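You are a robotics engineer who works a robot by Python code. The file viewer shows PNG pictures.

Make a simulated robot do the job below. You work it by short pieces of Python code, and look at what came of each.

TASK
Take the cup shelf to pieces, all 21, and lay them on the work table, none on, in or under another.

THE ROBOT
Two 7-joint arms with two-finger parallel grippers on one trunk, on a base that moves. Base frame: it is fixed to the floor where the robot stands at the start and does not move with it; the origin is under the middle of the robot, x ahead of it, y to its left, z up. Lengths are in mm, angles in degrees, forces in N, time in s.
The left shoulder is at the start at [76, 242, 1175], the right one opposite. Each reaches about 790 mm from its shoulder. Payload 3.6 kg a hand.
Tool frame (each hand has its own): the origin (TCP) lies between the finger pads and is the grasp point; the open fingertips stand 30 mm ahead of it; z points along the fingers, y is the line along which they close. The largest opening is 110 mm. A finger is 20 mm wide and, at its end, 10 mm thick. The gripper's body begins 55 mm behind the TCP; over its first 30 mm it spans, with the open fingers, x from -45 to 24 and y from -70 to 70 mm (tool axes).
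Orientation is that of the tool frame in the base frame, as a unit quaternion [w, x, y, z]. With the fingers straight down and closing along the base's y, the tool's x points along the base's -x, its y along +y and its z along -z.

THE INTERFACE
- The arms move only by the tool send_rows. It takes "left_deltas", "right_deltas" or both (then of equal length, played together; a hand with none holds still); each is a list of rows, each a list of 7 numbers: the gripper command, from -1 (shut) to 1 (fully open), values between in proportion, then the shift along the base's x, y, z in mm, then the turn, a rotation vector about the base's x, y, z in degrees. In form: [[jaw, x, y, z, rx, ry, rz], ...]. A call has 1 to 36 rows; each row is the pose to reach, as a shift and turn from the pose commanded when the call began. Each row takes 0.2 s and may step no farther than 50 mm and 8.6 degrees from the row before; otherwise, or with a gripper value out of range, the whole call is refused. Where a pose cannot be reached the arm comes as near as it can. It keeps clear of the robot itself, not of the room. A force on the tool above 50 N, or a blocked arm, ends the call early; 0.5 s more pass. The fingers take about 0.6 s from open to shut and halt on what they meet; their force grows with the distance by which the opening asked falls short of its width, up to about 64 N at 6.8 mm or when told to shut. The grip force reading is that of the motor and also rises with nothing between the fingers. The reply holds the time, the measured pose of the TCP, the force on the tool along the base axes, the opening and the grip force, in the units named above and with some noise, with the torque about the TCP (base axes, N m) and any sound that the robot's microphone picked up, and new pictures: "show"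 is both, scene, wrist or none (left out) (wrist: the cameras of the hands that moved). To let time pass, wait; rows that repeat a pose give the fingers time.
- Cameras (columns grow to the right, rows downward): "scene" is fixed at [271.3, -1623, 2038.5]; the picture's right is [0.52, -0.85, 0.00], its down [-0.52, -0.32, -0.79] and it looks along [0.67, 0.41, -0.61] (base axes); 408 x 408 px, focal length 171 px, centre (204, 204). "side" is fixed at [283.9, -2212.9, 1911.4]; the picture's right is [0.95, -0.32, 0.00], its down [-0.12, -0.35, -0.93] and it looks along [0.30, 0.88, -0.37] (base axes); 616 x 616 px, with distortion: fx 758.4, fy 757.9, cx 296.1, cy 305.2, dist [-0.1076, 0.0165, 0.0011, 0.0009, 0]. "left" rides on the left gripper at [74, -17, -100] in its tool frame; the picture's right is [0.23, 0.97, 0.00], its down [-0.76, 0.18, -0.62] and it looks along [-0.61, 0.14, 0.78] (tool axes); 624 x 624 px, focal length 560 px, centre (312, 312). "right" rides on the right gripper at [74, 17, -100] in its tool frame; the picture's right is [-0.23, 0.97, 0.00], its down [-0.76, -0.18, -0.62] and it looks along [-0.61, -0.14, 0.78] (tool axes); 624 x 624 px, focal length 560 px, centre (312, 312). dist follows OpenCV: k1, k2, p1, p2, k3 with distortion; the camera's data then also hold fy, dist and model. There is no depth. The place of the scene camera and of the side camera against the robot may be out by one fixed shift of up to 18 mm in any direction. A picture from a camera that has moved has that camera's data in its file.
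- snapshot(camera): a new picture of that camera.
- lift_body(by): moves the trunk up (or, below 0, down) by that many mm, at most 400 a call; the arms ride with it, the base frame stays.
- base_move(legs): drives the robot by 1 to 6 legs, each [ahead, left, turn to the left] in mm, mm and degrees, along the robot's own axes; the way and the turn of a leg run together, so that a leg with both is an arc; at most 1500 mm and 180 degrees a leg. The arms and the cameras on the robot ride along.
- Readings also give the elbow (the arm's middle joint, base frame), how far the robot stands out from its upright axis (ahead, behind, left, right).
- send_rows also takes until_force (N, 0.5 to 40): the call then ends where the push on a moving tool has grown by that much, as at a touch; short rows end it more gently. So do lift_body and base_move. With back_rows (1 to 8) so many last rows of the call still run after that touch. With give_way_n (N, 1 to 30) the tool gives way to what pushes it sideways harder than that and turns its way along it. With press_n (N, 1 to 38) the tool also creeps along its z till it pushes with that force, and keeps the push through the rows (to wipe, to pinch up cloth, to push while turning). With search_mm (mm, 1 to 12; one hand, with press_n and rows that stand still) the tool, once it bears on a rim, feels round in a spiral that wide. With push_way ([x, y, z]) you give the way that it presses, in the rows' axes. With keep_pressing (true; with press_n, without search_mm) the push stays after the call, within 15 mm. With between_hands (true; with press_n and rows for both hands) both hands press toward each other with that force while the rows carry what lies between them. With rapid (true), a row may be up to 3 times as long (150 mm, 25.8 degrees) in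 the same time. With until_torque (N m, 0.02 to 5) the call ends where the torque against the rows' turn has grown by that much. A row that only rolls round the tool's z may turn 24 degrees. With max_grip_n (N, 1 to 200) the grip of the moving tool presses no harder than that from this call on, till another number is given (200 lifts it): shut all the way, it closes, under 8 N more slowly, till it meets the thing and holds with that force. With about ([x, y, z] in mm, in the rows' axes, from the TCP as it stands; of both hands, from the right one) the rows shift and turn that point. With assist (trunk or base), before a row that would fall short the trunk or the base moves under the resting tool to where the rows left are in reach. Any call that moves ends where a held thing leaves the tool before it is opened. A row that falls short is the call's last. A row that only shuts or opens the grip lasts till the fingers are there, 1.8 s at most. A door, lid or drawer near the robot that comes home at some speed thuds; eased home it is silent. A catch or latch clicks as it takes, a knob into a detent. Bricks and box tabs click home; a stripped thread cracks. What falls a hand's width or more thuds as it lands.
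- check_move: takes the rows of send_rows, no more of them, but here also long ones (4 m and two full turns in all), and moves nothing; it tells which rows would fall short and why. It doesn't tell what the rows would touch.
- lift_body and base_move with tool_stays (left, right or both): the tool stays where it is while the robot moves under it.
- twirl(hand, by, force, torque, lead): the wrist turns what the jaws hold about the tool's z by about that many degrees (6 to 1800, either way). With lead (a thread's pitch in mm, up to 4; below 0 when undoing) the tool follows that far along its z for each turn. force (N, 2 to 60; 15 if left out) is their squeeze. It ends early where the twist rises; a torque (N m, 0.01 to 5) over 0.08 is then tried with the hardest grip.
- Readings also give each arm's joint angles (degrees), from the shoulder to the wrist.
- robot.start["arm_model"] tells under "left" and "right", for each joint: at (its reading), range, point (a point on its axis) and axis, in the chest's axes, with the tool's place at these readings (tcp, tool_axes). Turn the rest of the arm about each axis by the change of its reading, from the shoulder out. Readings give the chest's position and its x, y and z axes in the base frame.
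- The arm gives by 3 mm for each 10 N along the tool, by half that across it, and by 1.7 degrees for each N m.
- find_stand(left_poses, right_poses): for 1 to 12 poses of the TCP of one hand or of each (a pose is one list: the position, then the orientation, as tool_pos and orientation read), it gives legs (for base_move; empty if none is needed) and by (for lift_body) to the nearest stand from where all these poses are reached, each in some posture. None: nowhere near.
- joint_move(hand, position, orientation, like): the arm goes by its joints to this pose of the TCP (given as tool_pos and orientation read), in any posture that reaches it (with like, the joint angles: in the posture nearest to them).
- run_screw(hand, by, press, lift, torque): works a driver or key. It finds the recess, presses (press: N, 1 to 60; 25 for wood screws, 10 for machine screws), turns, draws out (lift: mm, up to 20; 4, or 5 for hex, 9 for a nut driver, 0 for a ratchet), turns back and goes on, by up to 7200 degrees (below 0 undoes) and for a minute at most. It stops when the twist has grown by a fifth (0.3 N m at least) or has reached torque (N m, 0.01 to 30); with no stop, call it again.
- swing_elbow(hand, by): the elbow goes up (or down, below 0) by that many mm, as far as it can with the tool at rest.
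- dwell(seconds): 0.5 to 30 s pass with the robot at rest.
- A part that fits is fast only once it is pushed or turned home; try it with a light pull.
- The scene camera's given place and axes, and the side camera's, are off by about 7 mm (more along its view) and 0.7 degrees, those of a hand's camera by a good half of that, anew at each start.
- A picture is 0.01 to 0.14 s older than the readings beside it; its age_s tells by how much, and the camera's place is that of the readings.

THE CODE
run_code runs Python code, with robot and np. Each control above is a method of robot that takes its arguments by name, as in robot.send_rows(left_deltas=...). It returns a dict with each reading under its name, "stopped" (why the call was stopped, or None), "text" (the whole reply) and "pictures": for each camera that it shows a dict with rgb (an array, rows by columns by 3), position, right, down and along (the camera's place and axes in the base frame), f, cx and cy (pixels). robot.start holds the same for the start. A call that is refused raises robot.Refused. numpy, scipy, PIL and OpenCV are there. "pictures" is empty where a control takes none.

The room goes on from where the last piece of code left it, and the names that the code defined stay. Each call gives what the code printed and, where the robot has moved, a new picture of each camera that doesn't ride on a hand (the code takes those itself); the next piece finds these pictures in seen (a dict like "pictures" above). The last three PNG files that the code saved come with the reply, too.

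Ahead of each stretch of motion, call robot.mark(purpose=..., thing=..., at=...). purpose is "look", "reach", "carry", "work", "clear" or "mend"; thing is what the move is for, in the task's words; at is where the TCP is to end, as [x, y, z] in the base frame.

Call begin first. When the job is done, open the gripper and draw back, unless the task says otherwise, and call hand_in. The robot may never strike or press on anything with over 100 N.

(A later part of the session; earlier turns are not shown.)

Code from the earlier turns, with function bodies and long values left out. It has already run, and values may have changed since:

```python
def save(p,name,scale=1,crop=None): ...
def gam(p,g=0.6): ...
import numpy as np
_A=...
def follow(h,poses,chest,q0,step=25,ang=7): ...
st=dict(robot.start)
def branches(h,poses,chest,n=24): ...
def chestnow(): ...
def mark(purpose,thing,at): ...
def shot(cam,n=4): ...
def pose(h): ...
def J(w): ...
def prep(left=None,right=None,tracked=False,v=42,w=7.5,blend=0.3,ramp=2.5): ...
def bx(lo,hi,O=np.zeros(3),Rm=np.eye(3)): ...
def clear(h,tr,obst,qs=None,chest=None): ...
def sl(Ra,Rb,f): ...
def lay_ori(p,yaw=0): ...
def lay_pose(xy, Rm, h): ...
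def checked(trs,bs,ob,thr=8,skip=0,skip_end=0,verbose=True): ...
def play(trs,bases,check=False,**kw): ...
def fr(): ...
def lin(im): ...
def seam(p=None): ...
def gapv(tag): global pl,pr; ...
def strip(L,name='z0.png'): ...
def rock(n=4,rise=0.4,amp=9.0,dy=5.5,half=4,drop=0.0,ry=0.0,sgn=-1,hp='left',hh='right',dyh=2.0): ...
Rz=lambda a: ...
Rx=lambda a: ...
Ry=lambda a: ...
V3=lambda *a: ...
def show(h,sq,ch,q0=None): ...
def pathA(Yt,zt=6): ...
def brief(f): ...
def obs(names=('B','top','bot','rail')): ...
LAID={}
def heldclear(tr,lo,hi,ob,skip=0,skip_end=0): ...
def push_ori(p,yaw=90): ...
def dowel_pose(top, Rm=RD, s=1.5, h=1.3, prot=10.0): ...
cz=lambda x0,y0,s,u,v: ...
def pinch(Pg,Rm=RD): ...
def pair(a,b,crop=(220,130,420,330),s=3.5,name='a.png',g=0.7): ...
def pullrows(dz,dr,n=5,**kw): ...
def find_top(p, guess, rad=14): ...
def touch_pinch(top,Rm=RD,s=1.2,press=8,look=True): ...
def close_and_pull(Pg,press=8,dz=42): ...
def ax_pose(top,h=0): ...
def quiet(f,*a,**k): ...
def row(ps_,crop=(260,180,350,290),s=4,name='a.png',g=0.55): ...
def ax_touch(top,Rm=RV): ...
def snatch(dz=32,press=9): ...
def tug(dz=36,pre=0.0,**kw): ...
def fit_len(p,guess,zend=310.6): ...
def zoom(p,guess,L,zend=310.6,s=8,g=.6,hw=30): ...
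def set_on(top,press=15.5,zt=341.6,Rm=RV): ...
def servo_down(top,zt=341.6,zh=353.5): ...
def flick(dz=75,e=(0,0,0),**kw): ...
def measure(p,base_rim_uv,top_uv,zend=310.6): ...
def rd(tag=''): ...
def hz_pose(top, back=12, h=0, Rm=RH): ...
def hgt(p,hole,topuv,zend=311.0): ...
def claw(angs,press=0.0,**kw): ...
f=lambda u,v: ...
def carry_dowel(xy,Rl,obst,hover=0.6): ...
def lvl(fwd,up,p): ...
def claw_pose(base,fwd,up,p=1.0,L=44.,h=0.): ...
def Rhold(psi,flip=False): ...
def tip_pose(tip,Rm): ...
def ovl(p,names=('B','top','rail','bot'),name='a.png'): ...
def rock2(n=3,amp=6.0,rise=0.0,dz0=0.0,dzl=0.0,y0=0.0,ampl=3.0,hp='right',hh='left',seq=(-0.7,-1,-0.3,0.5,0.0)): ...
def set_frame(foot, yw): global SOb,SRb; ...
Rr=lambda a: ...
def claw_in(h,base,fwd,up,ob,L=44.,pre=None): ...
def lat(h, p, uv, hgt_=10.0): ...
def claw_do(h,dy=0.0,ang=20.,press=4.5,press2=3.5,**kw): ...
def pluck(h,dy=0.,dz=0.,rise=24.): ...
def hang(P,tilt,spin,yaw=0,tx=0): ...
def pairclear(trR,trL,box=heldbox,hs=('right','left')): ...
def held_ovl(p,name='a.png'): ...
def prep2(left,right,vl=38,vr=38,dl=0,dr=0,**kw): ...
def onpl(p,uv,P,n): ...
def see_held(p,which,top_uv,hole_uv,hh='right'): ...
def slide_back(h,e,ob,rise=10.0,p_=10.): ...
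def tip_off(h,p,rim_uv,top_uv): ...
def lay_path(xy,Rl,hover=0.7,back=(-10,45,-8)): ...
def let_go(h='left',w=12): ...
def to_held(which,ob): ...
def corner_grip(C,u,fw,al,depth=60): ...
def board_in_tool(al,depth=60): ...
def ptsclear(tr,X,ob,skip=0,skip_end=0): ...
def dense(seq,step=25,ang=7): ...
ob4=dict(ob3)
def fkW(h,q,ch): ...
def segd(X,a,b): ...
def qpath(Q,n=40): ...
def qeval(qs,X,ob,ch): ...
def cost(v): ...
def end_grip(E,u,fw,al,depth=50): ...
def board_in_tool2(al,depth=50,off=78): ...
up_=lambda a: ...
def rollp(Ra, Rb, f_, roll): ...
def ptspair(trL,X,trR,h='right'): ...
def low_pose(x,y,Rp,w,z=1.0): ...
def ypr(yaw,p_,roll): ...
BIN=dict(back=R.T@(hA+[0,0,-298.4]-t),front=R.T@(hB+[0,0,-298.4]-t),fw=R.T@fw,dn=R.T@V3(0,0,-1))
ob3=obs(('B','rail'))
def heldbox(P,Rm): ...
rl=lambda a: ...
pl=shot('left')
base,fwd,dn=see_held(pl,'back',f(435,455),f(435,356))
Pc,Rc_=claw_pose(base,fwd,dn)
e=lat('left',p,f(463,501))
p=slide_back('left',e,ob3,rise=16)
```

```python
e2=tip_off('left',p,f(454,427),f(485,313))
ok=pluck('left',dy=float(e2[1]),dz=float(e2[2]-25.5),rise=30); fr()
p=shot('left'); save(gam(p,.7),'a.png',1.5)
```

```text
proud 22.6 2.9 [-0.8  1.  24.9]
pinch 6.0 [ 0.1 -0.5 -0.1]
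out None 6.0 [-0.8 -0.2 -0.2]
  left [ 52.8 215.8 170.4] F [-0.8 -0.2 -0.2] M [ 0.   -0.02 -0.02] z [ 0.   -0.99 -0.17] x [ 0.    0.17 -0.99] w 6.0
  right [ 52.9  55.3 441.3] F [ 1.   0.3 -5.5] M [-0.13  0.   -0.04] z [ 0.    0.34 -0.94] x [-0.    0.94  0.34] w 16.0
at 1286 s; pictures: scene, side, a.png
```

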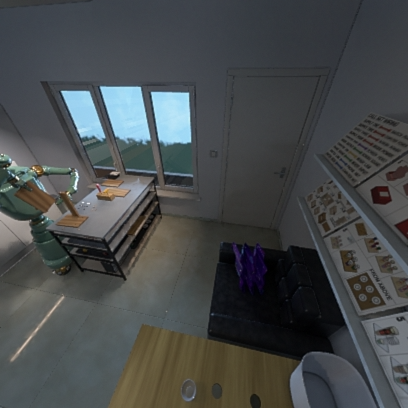

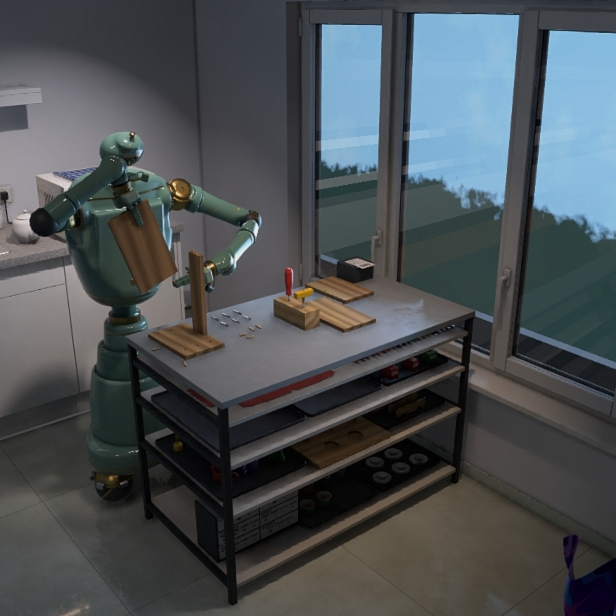

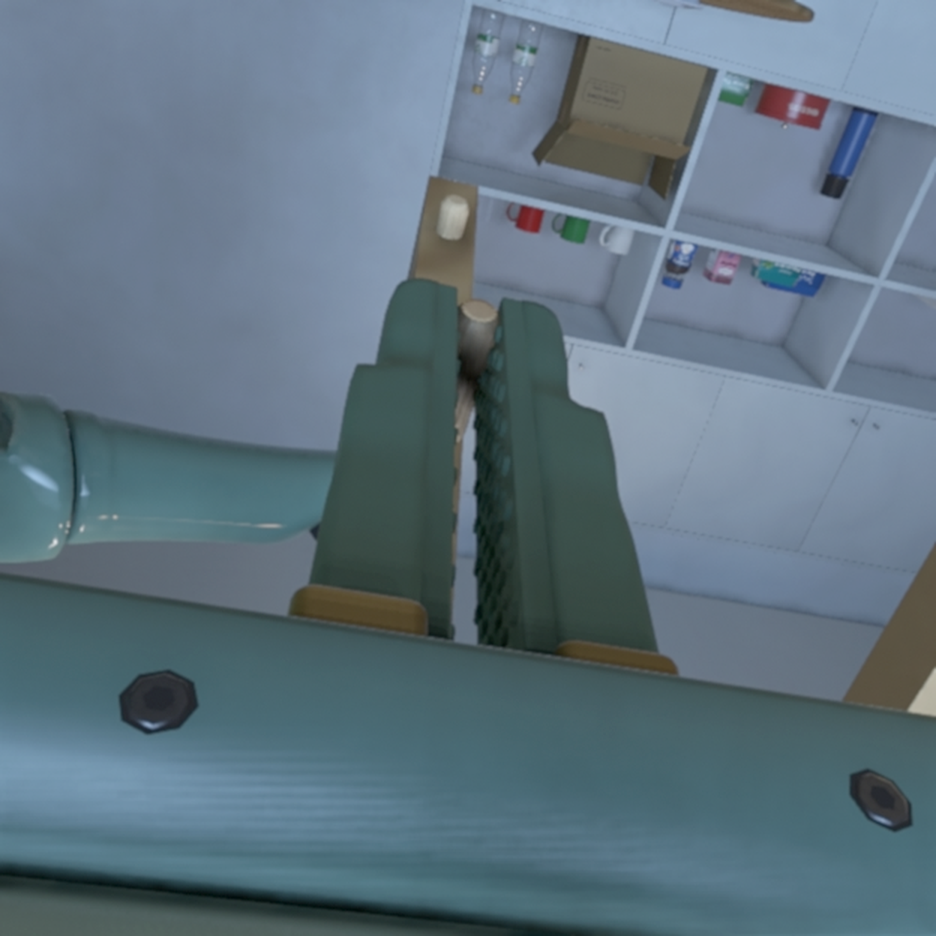

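```python
Rl=lay_ori(10,90); Pl=lay_pose((204,368),Rl,0.7); t,Rt=pose('left')
wl=[(t+[4,45,-8],sl(Rt,Rl,.18)),(V3(150,345,110),sl(Rt,Rl,.7)),(Pl+[0,0,45],Rl),(Pl+[0,0,9],Rl),(Pl,Rl)]
mark('carry','dowel',Pl)
tR,RR_=pose('right'); sh_=RR_[:,0]*(BIN['back'][0]+BIN['front'][0])
wr=[(tR+sh_*a/180,RR_@Rz(a)) for a in(60,120,179.8)]
trs,bs=prep2(wl,wr,vl=[30,40,36,30,6],vr=20,dr=3)
pc=pairclear(trs['right'],trs['left']); hc=heldclear(trs['right'],(-95,-8,-36),(62,8,272),{**ob3,'torso':ob4['torso']}); print(pc,hc)
ob3=obs(('B','rail')); print({k:(v[0].round(0),v[2].round(0)) for k,v in LAID.items()})
ok=checked(trs,bs,{k:v for k,v in ob3.items() if k!='table'},thr=6); print(ok)
wr2=[(tR+sh_*a/180,RR_@Rz(-a)) for a in(60,120,179.8)]
trs2,bs2=prep2(wl,wr2,vl=[30,40,36,30,6],vr=20,dr=3)
print(checked(trs2,bs2,{k:v for k,v in ob3.items() if k!='table'},thr=6),heldclear(trs2['right'],(-95,-8,-36),(62,8,272),{**ob3,'torso':ob4['torso']}))
```

```text
(42.1, 'finger', 0) [('rail', (48.5, 9)), ('torso', (66.2, 14))]
{'A': (array([138., 902.,   6.]), array([128.,  84.,   8.])), 'dowels': (array([265., 373.,   2.]), array([43., 55.,  4.])), 'dowelR': (array([179.,  32.,   2.]), array([ 7., 18.,  4.])), 'S1': (array([330., 712.,   6.]), array([150.,  78.,   8.])), 'dowelR2': (array([346.,  46.,   2.]), array([18., 10.,  4.]))}
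left 29 margin 22 err 0.0 [  71.   47.  -92.   89. -121.   74.  112.] [(('finger', 'dowels'), 8.0, 14), (('finger', 'screws'), 13.9, 12), (('cam', 'block'), 50.2, 14), (('cam', 'driver'), 54.9, 11)]
right 29 margin 20 err 0.0 [120.  45. -77. 124. -89. 101. 143.] []
True
left 29 margin 22 err 0.0 [  71.   47.  -92.   89. -121.   74.  112.] [(('finger', 'dowels'), 8.0, 14), (('finger', 'screws'), 13.9, 12), (('cam', 'block'), 50.2, 14), (('cam', 'driver'), 54.9, 11)]
right 29 margin 0 err 132.7 [ 118.   45.  -75.  124.  -90.  103. -172.] []
right hand would fall short: row 23, 24, 25, 26, 27, 28, 29 (row 23: joint 7 at its end (1 is at the shoulder); short by 1.0 mm and 6.0 degrees; another posture of the arm reaches the last pose; with assist the robot looks for a place from which the rows are in reach)
False [('rail', (25.3, 20))]
at 1286 s; pictures: scene, side
```

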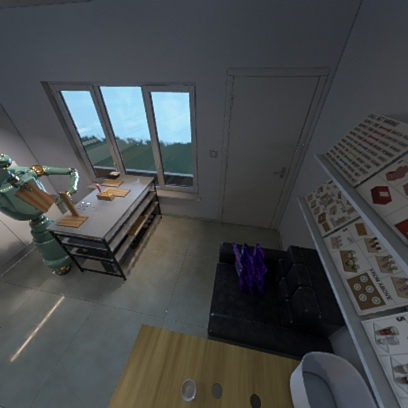

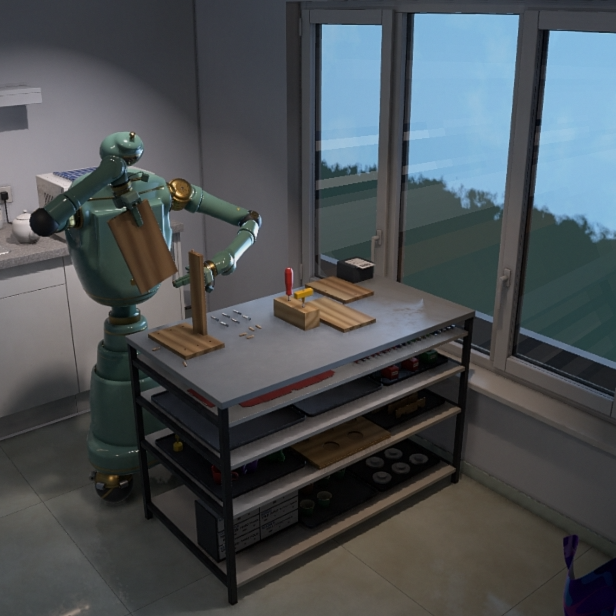

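```python
Pl=lay_pose((205,358),Rl,0.7)
wl=[(t+[4,45,-8],sl(Rt,Rl,.18)),(V3(150,340,110),sl(Rt,Rl,.7)),(Pl+[0,0,45],Rl),(Pl+[0,0,9],Rl),(Pl,Rl)]
mark('carry','dowel',Pl)
trs,bs=prep2(wl,wr,vl=[30,40,36,30,6],vr=20,dr=3)
if checked(trs,bs,{k:v for k,v in ob3.items() if k!='table'},thr=6): play(trs,bs)
t,R=pose('left'); print(t+R@[10,0,30]); fr(); p=shot('left'); save(gam(p,.7),'a.png',1.5)
```

```text
left 29 margin 22 err 0.0 [  72.   46.  -92.   89. -121.   74.  113.] [(('finger', 'dowels'), 7.0, 14), (('finger', 'screws'), 14.9, 12), (('cam', 'block'), 58.9, 14)]
right 29 margin 20 err 0.0 [120.  45. -77. 124. -89. 101. 143.] []
[204.42 366.95  -2.95]
  left [205.8 362.6  28.1] F [ 0.6 -0.7  1.9] M [-0.01 -0.02  0.01] z [ 0.   -0.17 -0.99] x [ 0.    0.99 -0.17] w 6.0
  right [ 52.3  23.7 429.1] F [ 0.4 -0.4 -5.7] M [-0.31  0.02 -0.01] z [ 0.    0.34 -0.94] x [ 0.   -0.94 -0.34] w 16.0
at 1292 s; pictures: scene, side, a.png
```

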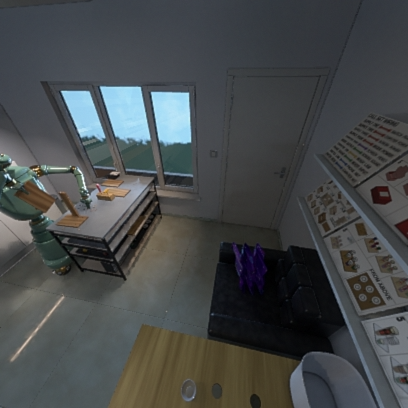

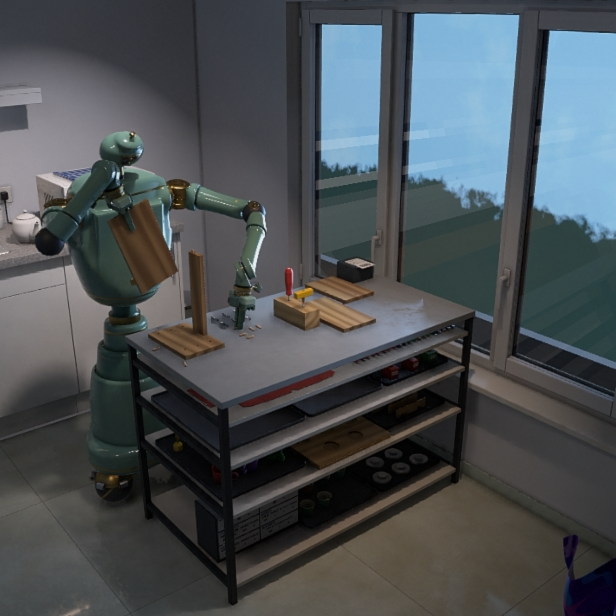

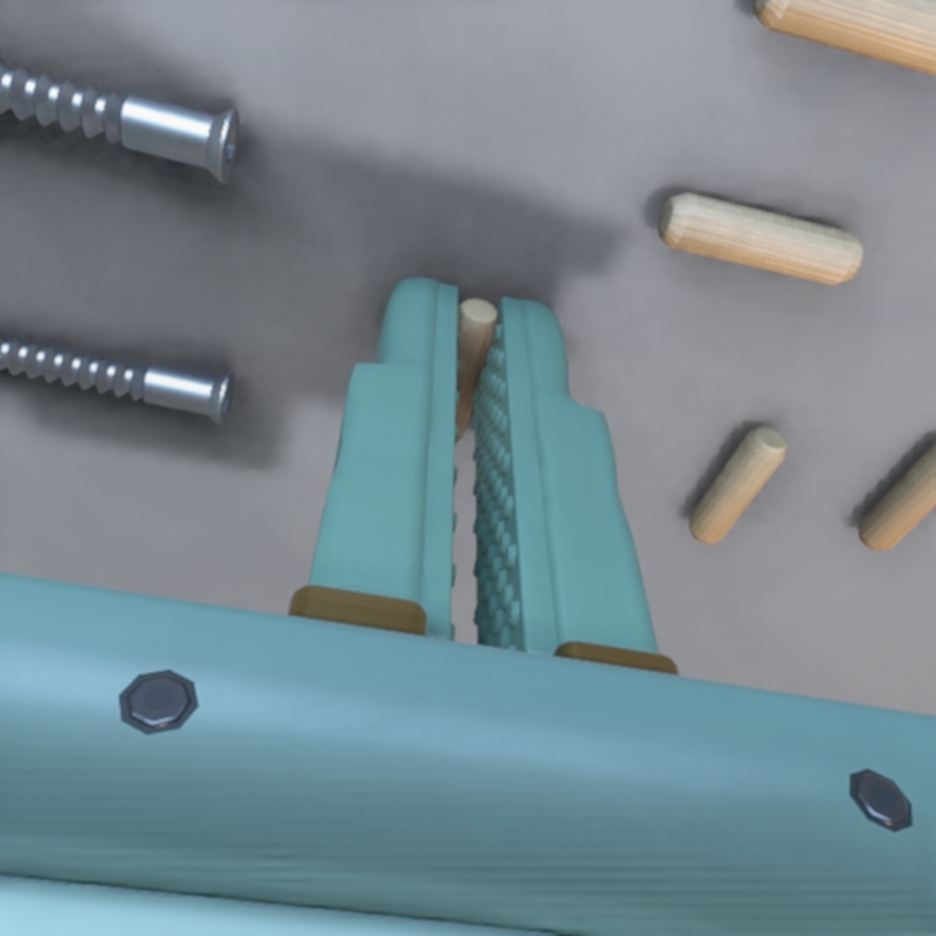

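```python
pl=to_held('front',{k:v for k,v in ob3.items() if k not in('dowels',)}); fr(); save(gam(pl,.7),'b.png',1.5)
LAID['dowel7']=bx([200,335,-3],[210,368,6])
```

```text
(30.3, 'finger', 11)
left 12 margin 18 err 0.0 [ 43.  62. -67. 126. -69.  35. 100.] [(('finger', 'screws'), 38.2, 0), (('finger', 'rail'), 43.5, 6), (('body', 'rail'), 51.8, 9)]
  left [ 55.4 218.4 181.2] F [-0.7 -0.1 -1. ] M [-0.   -0.01  0.  ] z [ 0.01 -0.95 -0.32] x [ 0.01  0.32 -0.95] w 20.0
  right [ 52.4  23.6 429. ] F [ 1.  -0.4 -4.3] M [-0.28 -0.02  0.01] z [-0.    0.33 -0.94] x [ 0.01 -0.94 -0.33] w 16.0
at 1296 s; pictures: scene, side, a.png, b.png
```

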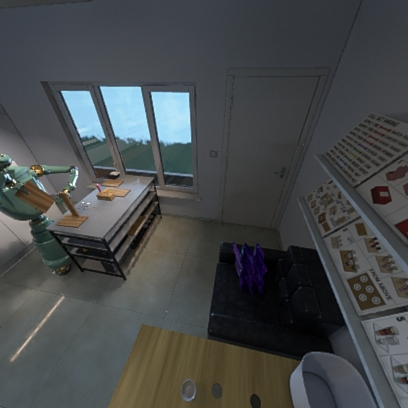

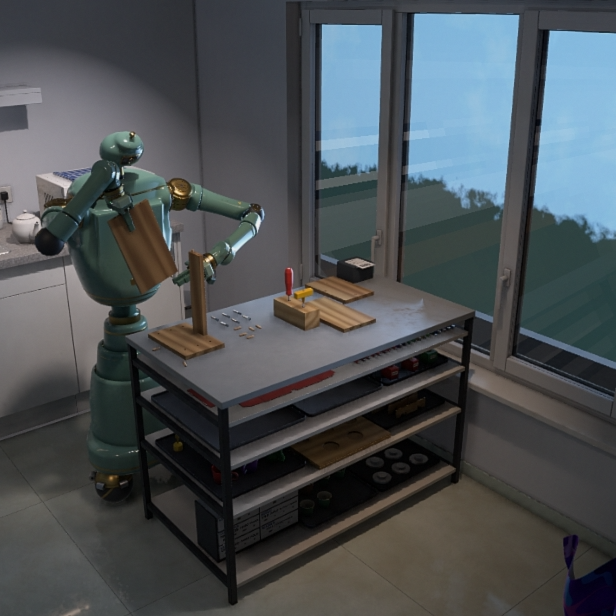

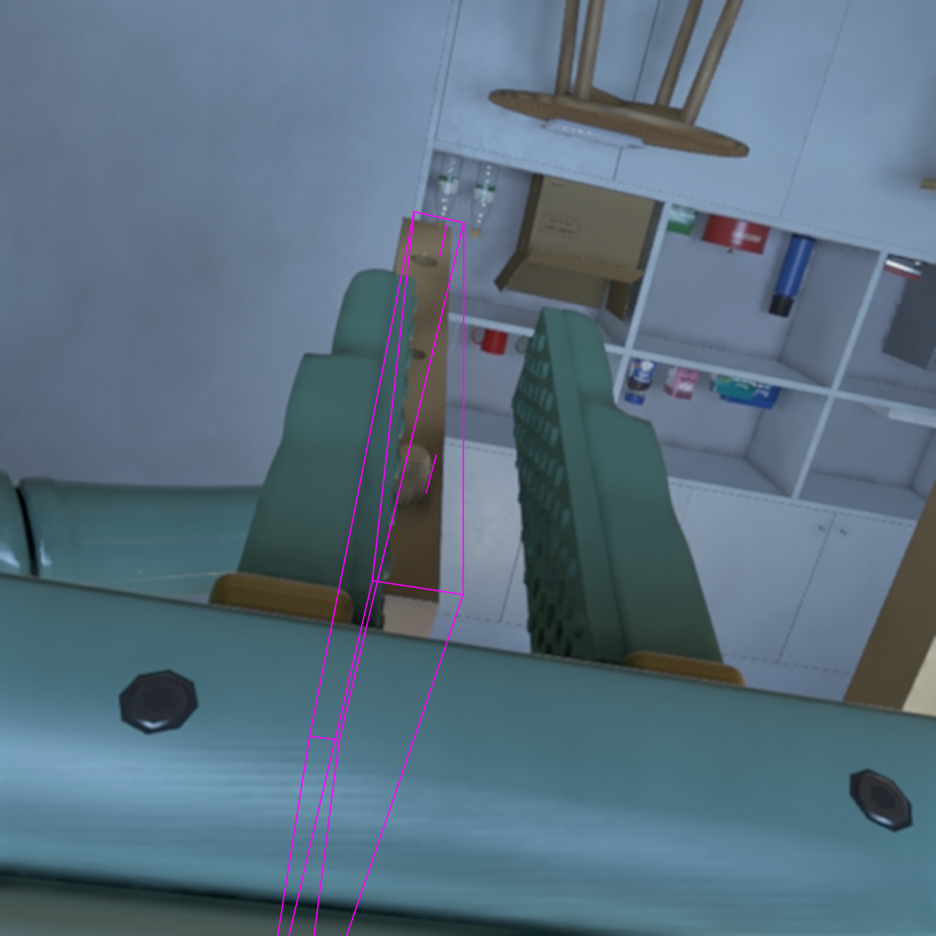

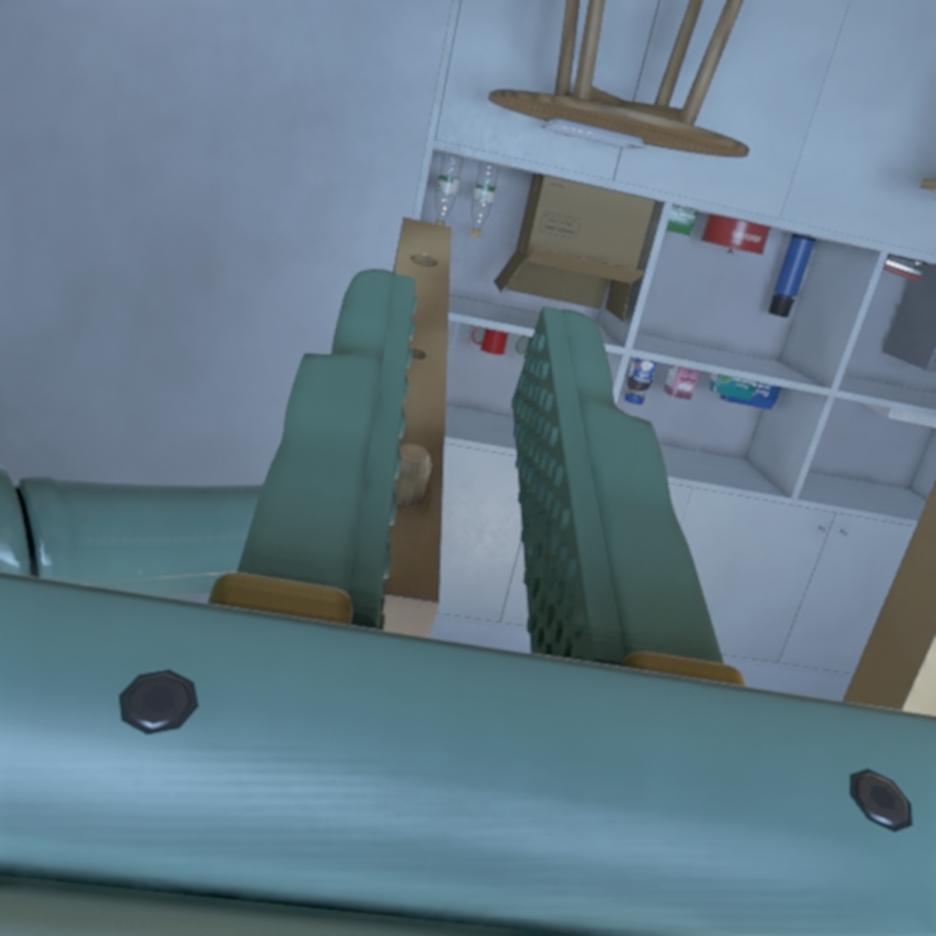

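```python
base,fwd,dn=see_held(pl,'front',f(413,455),f(416,354))
Pc,Rc_=claw_pose(base,fwd,dn)
p=claw_in('left',base,fwd,dn,ob3,pre=[(Pc-fwd*22+dn*21,Rc_,J(20))]); fr()
```

```text
dowel - model [-4.5  1.3  0.5] hole - model [-4.5  2.5  0.9]
left 5 margin 17 err 0.0 [ 66.  56. -94. 127. -65.  18. 110.] [(('body', 'rail'), 22.8, 4)]
touch True err in tool axes [-2.2 -0.7  1.5] [-0.09  0.35  0.  ]
  left [ 49.8 169.5 193.4] F [-0.1  0.4  0. ] M [-0.   -0.01 -0.01] z [ 0.01 -0.95 -0.32] x [ 0.    0.32 -0.95] w 13.8
  right [ 52.4  23.6 429.1] F [-0.1  0.8 -4.6] M [-0.3  -0.01  0.  ] z [-0.    0.33 -0.94] x [ 0.01 -0.94 -0.33] w 16.0
at 1299 s; pictures: scene, side, a.png
```

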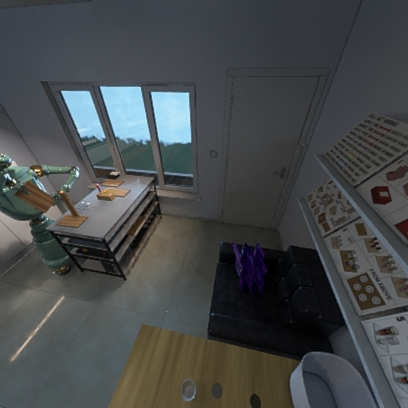

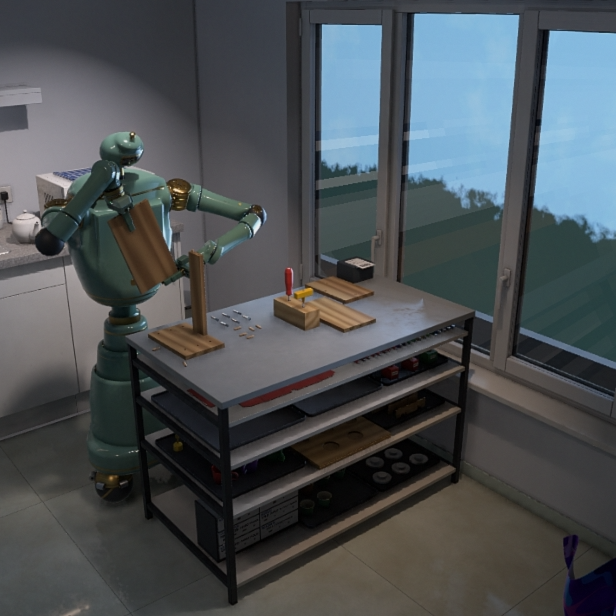

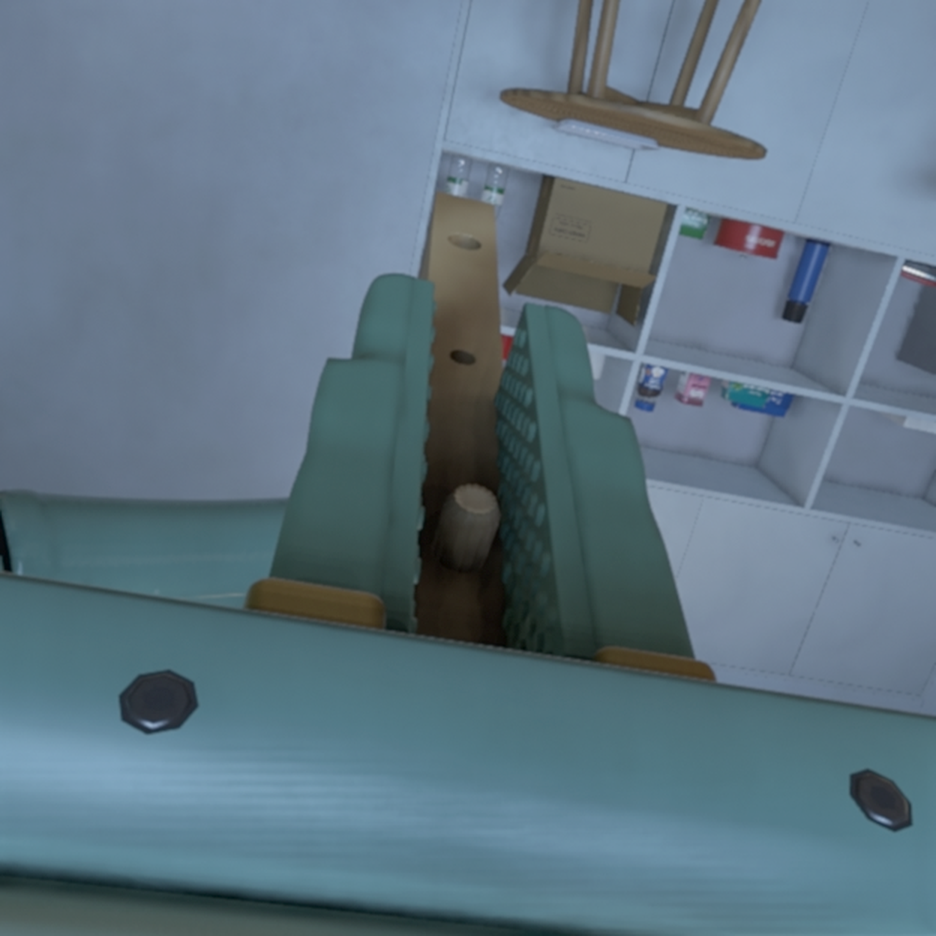

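```python
e=lat('left',p,f(475,499)); print(e)
p=claw_do('left',dy=float(e[1]),ang=22,press=7,press2=7)
```

```text
[ -0.69   1.27 -10.69]
pinch 5.8 [  0.8   5.9 -10.7]
None ['stops so far: 1, the hardest at 53 N']
  left [ 52.3 166.4 188.4] F [ -0.3   6.3 -16. ] M [ 1.31  0.1  -0.05] z [ 0.   -1.    0.01] x [ 0.01 -0.01 -1.  ] w 5.8
  right [ 53.2  22.  435.6] F [-1.  -5.4 11. ] M [-0.59 -0.04  0.03] z [ 0.    0.33 -0.94] x [ 0.01 -0.94 -0.33] w 16.0
at 1301 s; pictures: scene, side, a.png
```

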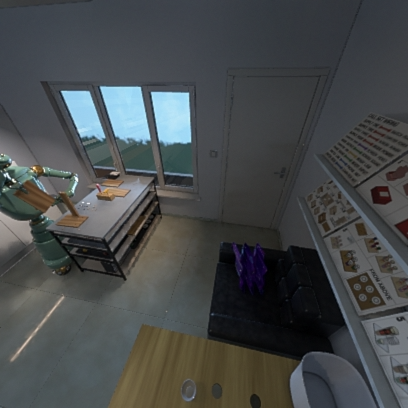

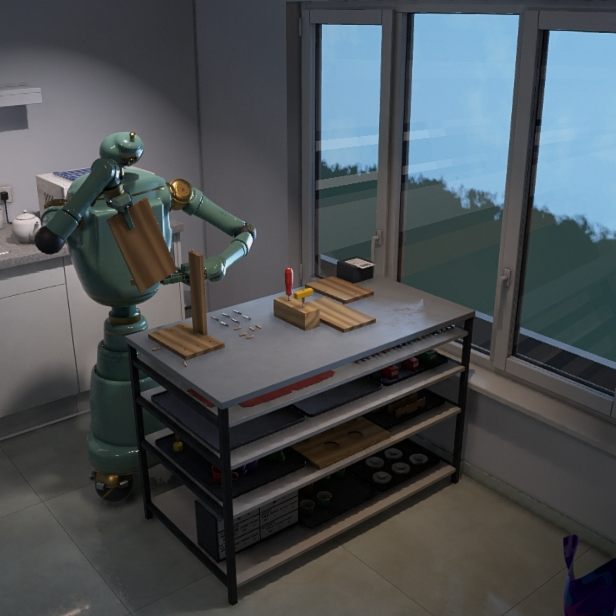

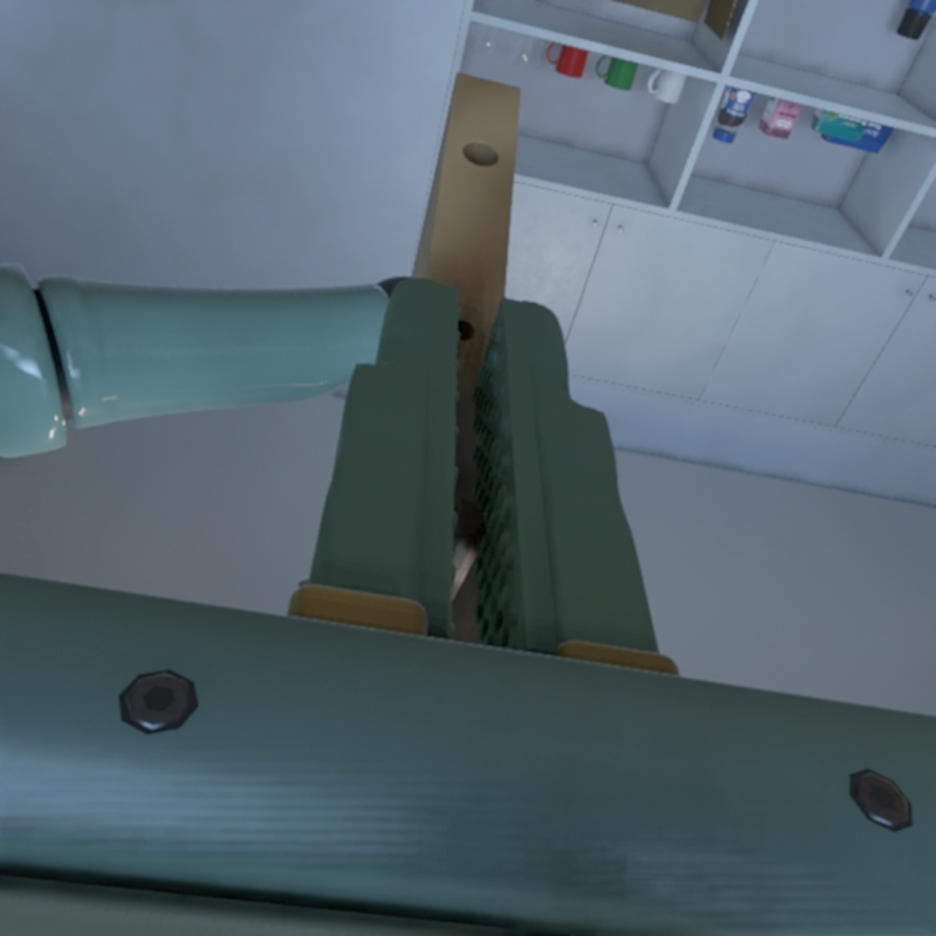

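```python
p=slide_back('left',e,ob3,rise=16); fr()
```

```text
err [-0.7 -0.8  1.9] [-0.9 -0.8  0.9]
  left [ 51.7 202.4 199.1] F [-0.9 -0.8  0.9] M [0.   0.   0.02] z [ 0.01 -0.98 -0.18] x [ 0.    0.18 -0.98] w 16.0
  right [ 52.5  24.1 428.6] F [-0.2  0.3 -5.8] M [-0.26 -0.01 -0.02] z [-0.    0.33 -0.94] x [ 0.01 -0.94 -0.33] w 16.0
at 1303 s; pictures: scene, side, a.png
```

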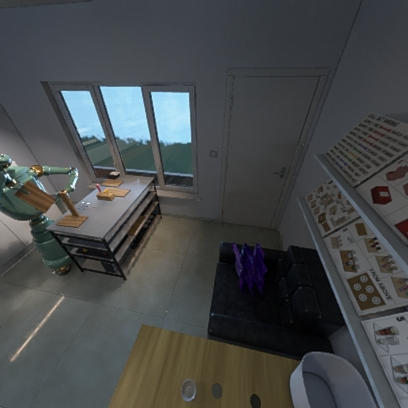

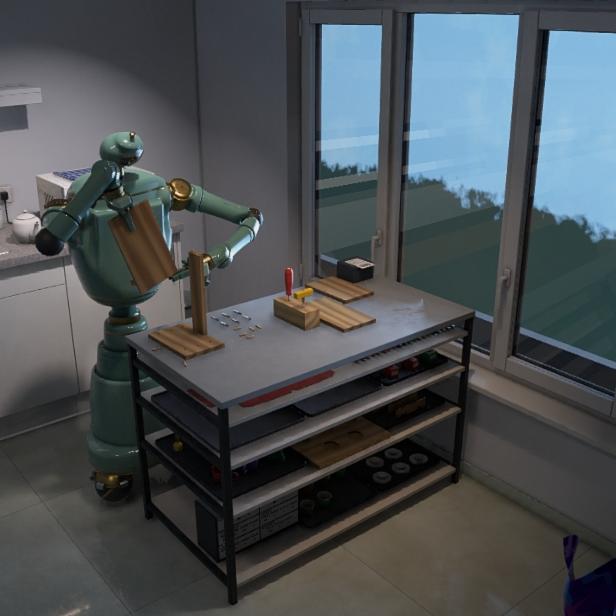

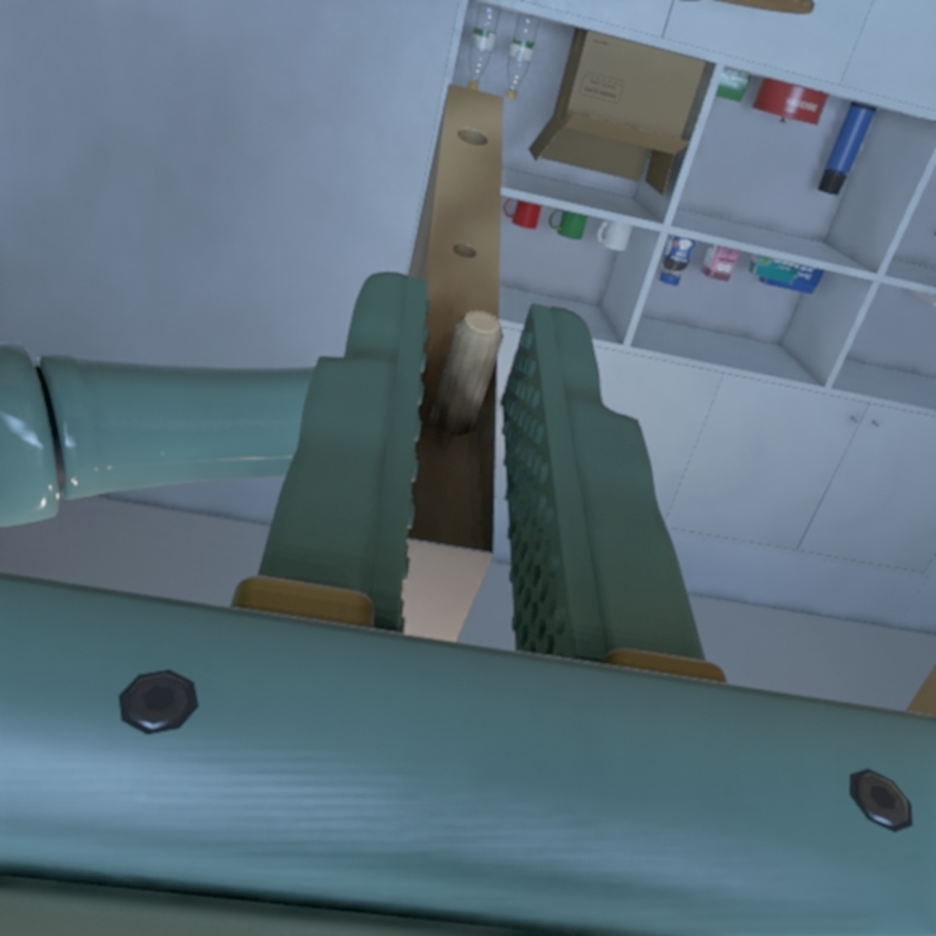

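```python
e2=tip_off('left',p,f(451,435),f(482,322))
ok=pluck('left',dy=float(e2[1]),dz=float(e2[2]-25.5),rise=30); fr()
p=shot('left'); save(gam(p,.7),'a.png',1.5)
```

```text
proud 22.1 3.3 [-0.3  0.4 21.6]
pinch 5.9 [-0.1 -2.2  1.7]
out None 5.9 [-1.1 -0.7  0.1]
  left [ 51.6 215.9 171.3] F [-1.1 -0.7  0.1] M [-0.03  0.02  0.  ] z [ 0.01 -0.98 -0.17] x [ 0.    0.17 -0.98] w 5.9
  right [ 52.6  24.  428.8] F [-0.8  0.2 -6. ] M [-0.3  -0.01  0.  ] z [ 0.    0.33 -0.94] x [ 0.01 -0.94 -0.33] w 16.0
at 1305 s; pictures: scene, side, a.png
```

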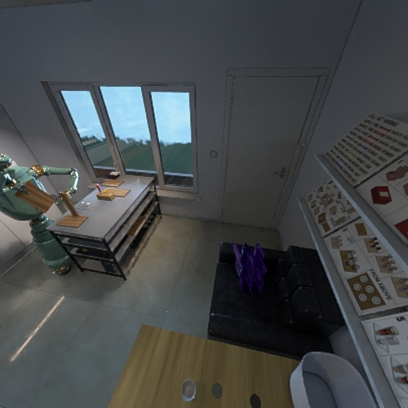

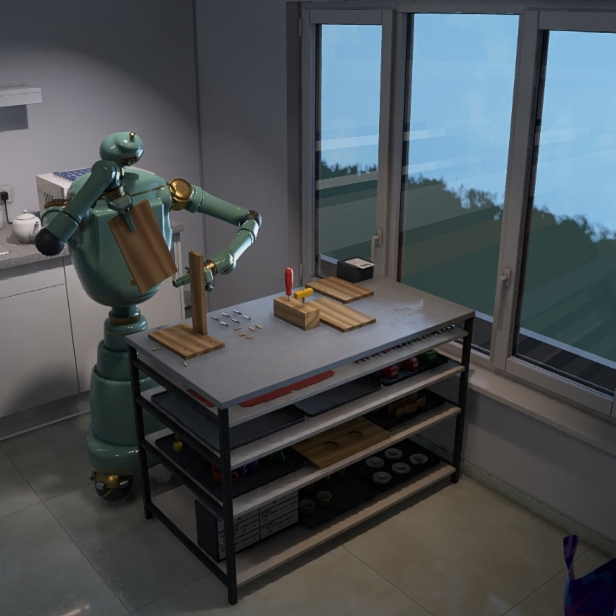

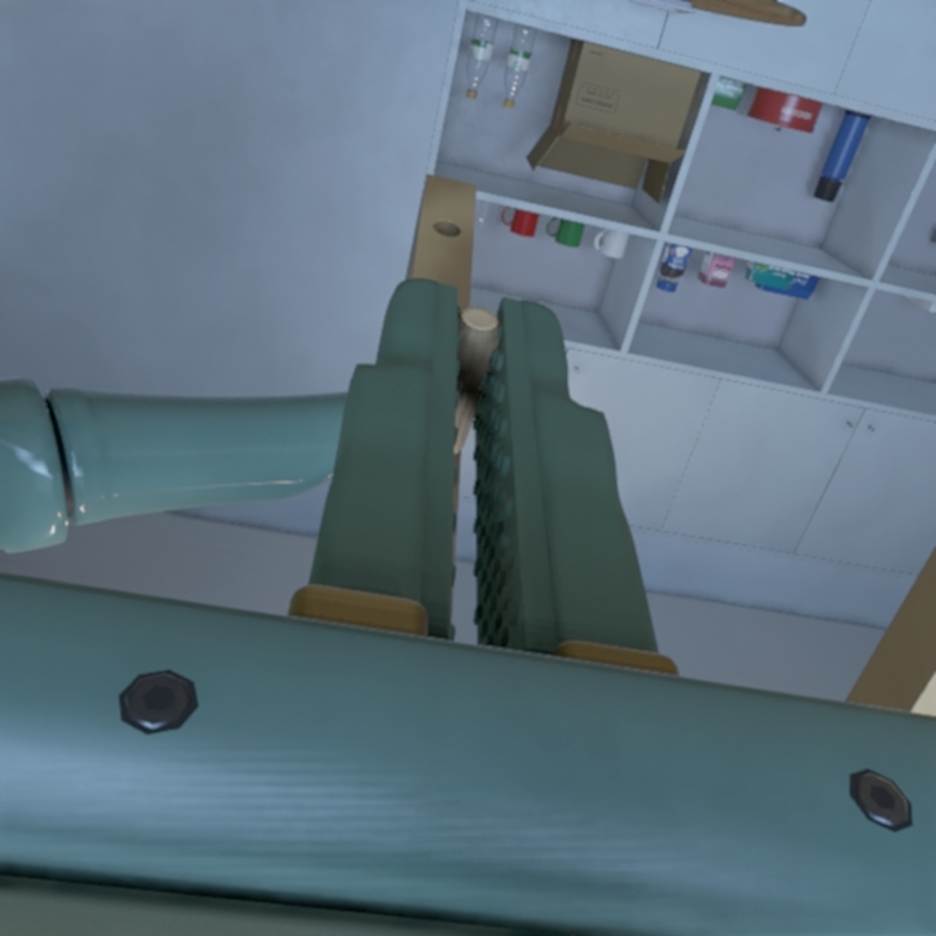

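```python
print(_A['left']['rng'].tolist(),_A['right']['rng'].tolist())
ch=chestnow(); qR=np.array(st['right_joint angles']); qL=np.array(st['left_joint angles']); ob3=obs(('B','rail')); obT={**ob3,'torso':ob4['torso']}
Rl=lay_ori(10,90); Pl=lay_pose((204,408),Rl,0.7); t,Rt=pose('left')
wl=[(t+[4,45,-8],sl(Rt,Rl,.18)),(V3(150,365,110),sl(Rt,Rl,.7)),(Pl+[0,0,45],Rl),(Pl+[0,0,9],Rl),(Pl,Rl)]
trs,bs=prep(wl,v=[30,40,36,30,6]); qs,w,e_=follow('left',[x[:2] for x in trs['left']],ch,qL); qlay=qs[-1]; print(w,e_,qlay.round(0),clear('left',trs['left'],{k:v for k,v in ob3.items() if k!='table'},qs,ch)[:6])
def board_long(al,depth=40):
    c,s=np.cos(np.radians(al)),np.sin(np.radians(al)); u=V3(-s,0,c); fw=V3(c,0,s); C=V3(0,0,30-depth)
    return np.array([C+u*a+fw*b+V3(0,y,0) for a in np.linspace(0,156,7) for b in np.linspace(-149.5,149.5,13) for y in(-8,8)])
for al in (0,10,20):
    Ply,Rly=end_grip(V3(-46,636,6),V3(1,0,0),V3(0,-1,0),al,40)
    print('al',al,'lay',[(b[0][0].round(0).astype(int).tolist(),round(b[1]),round(b[2],1)) for b in branches('left',[(Ply,Rly)],ch,n=12)[:3]])
    for PR,tx in(((52,24,429),20),((52,0,385),5),((52,-40,400),10),((52,30,370),0)):
        P1,R1=hang(PR,0,179.8,0,tx); qs,w,e_=follow('right',[(P1,R1)],ch,qR); wr_=w
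        E=P1+R1@V3(-94.5,0,112); u1=R1[:,0]; f1=R1[:,2]
        Pg,Rg=end_grip(E,u1,f1,al,40)
        qs,w,e_=follow('left',[(Pg-Rg[:,2]*70,Rg),(Pg,Rg)],ch,qL); 
        print('  ',PR,tx,'R',round(wr_),'L',Pg.round(0),round(w),round(e_,1),qs[0].round(0),qs[-1].round(0),clear('left',[(Pg-Rg[:,2]*70,Rg,-.4),(Pg,Rg,-.4)],ob3,[qs[0],qs[-1]],ch)[:2])
```

```text
[[-66.0, 170.0], [-23.0, 147.0], [-147.0, 147.0], [2.0, 144.0], [-164.0, 164.0], [-164.0, 164.0], [-172.0, 172.0]] [[-66.0, 170.0], [-23.0, 147.0], [-147.0, 147.0], [2.0, 144.0], [-164.0, 164.0], [-164.0, 164.0], [-172.0, 172.0]]
21.392396812994193 5.005657128057237e-13 [  71.   51.  -90.   87. -118.   74.  106.] [(('finger', 'dowels'), 8.0, 14), (('finger', 'screws'), 13.9, 12), (('cam', 'driver'), 18.2, 14), (('cam', 'block'), 27.1, 14), (('finger', 'dowel7'), 29.5, 13), (('arm', 'driver'), 51.6, 14)]
al 0 lay [([-18, 69, -58, 81, -70, -99, -69], 48, np.float64(0.0)), ([-18, 69, -58, 81, 50, 99, 50], 48, np.float64(0.0)), ([-43, 42, 1, 81, 19, 65, 81], 23, np.float64(0.0))]
   (52, 24, 429) 20 R 20 L [ 52. 142. 353.] 6 0.0 [ 94.  67. -83. 138. -58.  35. 130.] [104.  53. -99. 137. -72.  18. 152.] [(('body', 'rail'), 33.7, 1)]
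   (52, 0, 385) 5 R 17 L [ 52.  94. 281.] 12 0.0 [ 65.  58. -81. 132. -39.  19.  93.] [ 75.  44. -94. 129. -36.   4.  99.] [(('body', 'rail'), 19.9, 0), (('finger', 'rail'), 58.4, 0)]
   (52, -40, 400) 10 R 16 L [ 52.  63. 304.] 9 0.0 [ 89.  52. -99. 135. -41.   7. 113.] [  93.   36. -105.  130.  -27.   -6.  108.] [(('body', 'rail'), 19.8, 0), (('arm', 'rail'), 47.5, 1)]
   (52, 30, 370) 0 R 20 L [ 52. 114. 258.] 16 0.0 [ 48.  59. -70. 128. -32.  29.  74.] [ 57.  47. -81. 126. -34.  15.  83.] [(('body', 'rail'), 20.0, 1), (('finger', 'rail'), 58.4, 0)]
al 10 lay [([-12, 70, -65, 75, -77, -101, -61], 54, np.float64(0.0)), ([-16, 69, -59, 75, 39, 99, 58], 50, np.float64(0.0)), ([-32, 21, 32, 75, -43, 71, 120], 34, np.float64(0.0))]
   (52, 24, 429) 20 R 20 L [ 52. 142. 351.] 6 0.0 [105.  63. -86. 137. -68.  44. 143.] [105.  50. -94. 136. -85.  33. 163.] [(('body', 'rail'), 41.1, 1)]
   (52, 0, 385) 5 R 17 L [ 52.  94. 279.] 8 0.0 [ 89.  58. -99. 136. -53.  15. 119.] [  97.   40. -112.  131.  -41.   -3.  119.] [(('body', 'rail'), 19.9, 0), (('finger', 'rail'), 58.4, 0)]
   (52, -40, 400) 10 R 16 L [ 52.  63. 303.] 8 0.0 [ 113.   47. -116.  136.  -42.    4.  128.] [ 111.   31. -117.  131.  -22.   -9.  116.] [(('body', 'rail'), 20.9, 0), (('arm', 'rail'), 54.1, 1)]
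   (52, 30, 370) 0 R 20 L [ 52. 115. 256.] 12 0.0 [ 67.  62. -84. 132. -45.  23.  97.] [ 77.  47. -98. 130. -45.   6. 107.] [(('body', 'rail'), 19.9, 1), (('finger', 'rail'), 58.4, 0)]
al 20 lay [([-11, 69, -64, 68, -88, -102, -53], 55, np.float64(0.0)), ([-14, 69, -59, 68, 28, 101, 65], 52, np.float64(0.0)), ([-32, 60, -24, 68, 13, 88, 78], 34, np.float64(0.0))]
   (52, 24, 429) 20 R 20 L [ 52. 143. 350.] 6 0.0 [113.  57. -87. 134. -74.  55. 150.] [108.  46. -91. 135. -89.  46. 165.] [(('body', 'rail'), 49.0, 1)]
   (52, 0, 385) 5 R 17 L [ 52.  95. 277.] 7 0.0 [ 110.   53. -113.  137.  -66.   15.  143.] [ 116.   33. -126.  132.  -41.   -7.  133.] [(('body', 'rail'), 19.9, 0), (('finger', 'rail'), 58.4, 0)]
   (52, -40, 400) 10 R 16 L [ 52.  64. 301.] 8 0.0 [ 130.   39. -125.  135.  -42.    6.  138.] [ 125.   24. -125.  130.  -18.   -7.  122.] [(('body', 'rail'), 32.9, 0)]
   (52, 30, 370) 0 R 20 L [ 52. 115. 255.] 8 0.0 [  88.   60. -100.  136.  -62.   20.  124.] [ 102.   42. -119.  132.  -56.   -3.  133.] [(('body', 'rail'), 19.9, 1), (('finger', 'rail'), 58.4, 0)]
at 1305 s; pictures: none, as the robot has not moved
```

```python
Rl=lay_ori(10,90); Pl=lay_pose((29,385),Rl,0.9); t,Rt=pose('left')
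wl=[(t+[-2,45,-8],sl(Rt,Rl,.18)),(V3(36,350,105),sl(Rt,Rl,.7)),(Pl+[0,0,42],Rl),(Pl+[0,0,9],Rl),(Pl,Rl)]
P1,R1=hang((48,30,365),0,179.8,0,-3)
trs,bs=prep2(wl,[(P1,R1)],vl=[30,36,32,26,6],vr=12,dr=2)
pc=pairclear(trs['right'],trs['left']); hc=heldclear(trs['right'],(-95,-8,-36),(62,8,262),obT); print(pc,hc)
mark('carry','dowel',Pl)
if checked(trs,bs,{k:v for k,v in obT.items() if k!='table'},thr=5) and pc[0]>15: play(trs,bs)
t,R=pose('left'); print(t+R@[10,0,30]); fr(); p=shot('left'); save(gam(p,.7),'a.png',1.5)
```

```text
(41.8, 'finger', 0) []
left 15 margin 13 err 0.0 [  43.   68.  -75.  126. -143.   77.  127.] [(('finger', 'screws'), 13.0, 12)]
right 15 margin 20 err 0.0 [ 123.   31.  -90.  124. -100.  112.  146.] []
[ 30.82 394.03  -0.22]
  left [ 30.6 390.3  29.9] F [ 0.   0.1 -0.2] M [-0.02  0.02  0.01] z [ 0.   -0.18 -0.98] x [-0.    0.98 -0.18] w 5.9
  right [ 46.1  29.4 364.4] F [-0.2 -0.7 -6.5] M [-0.06 -0.01 -0.02] z [-0.   -0.06 -1.  ] x [-0.   -1.    0.06] w 16.0
at 1308 s; pictures: scene, side, a.png
```

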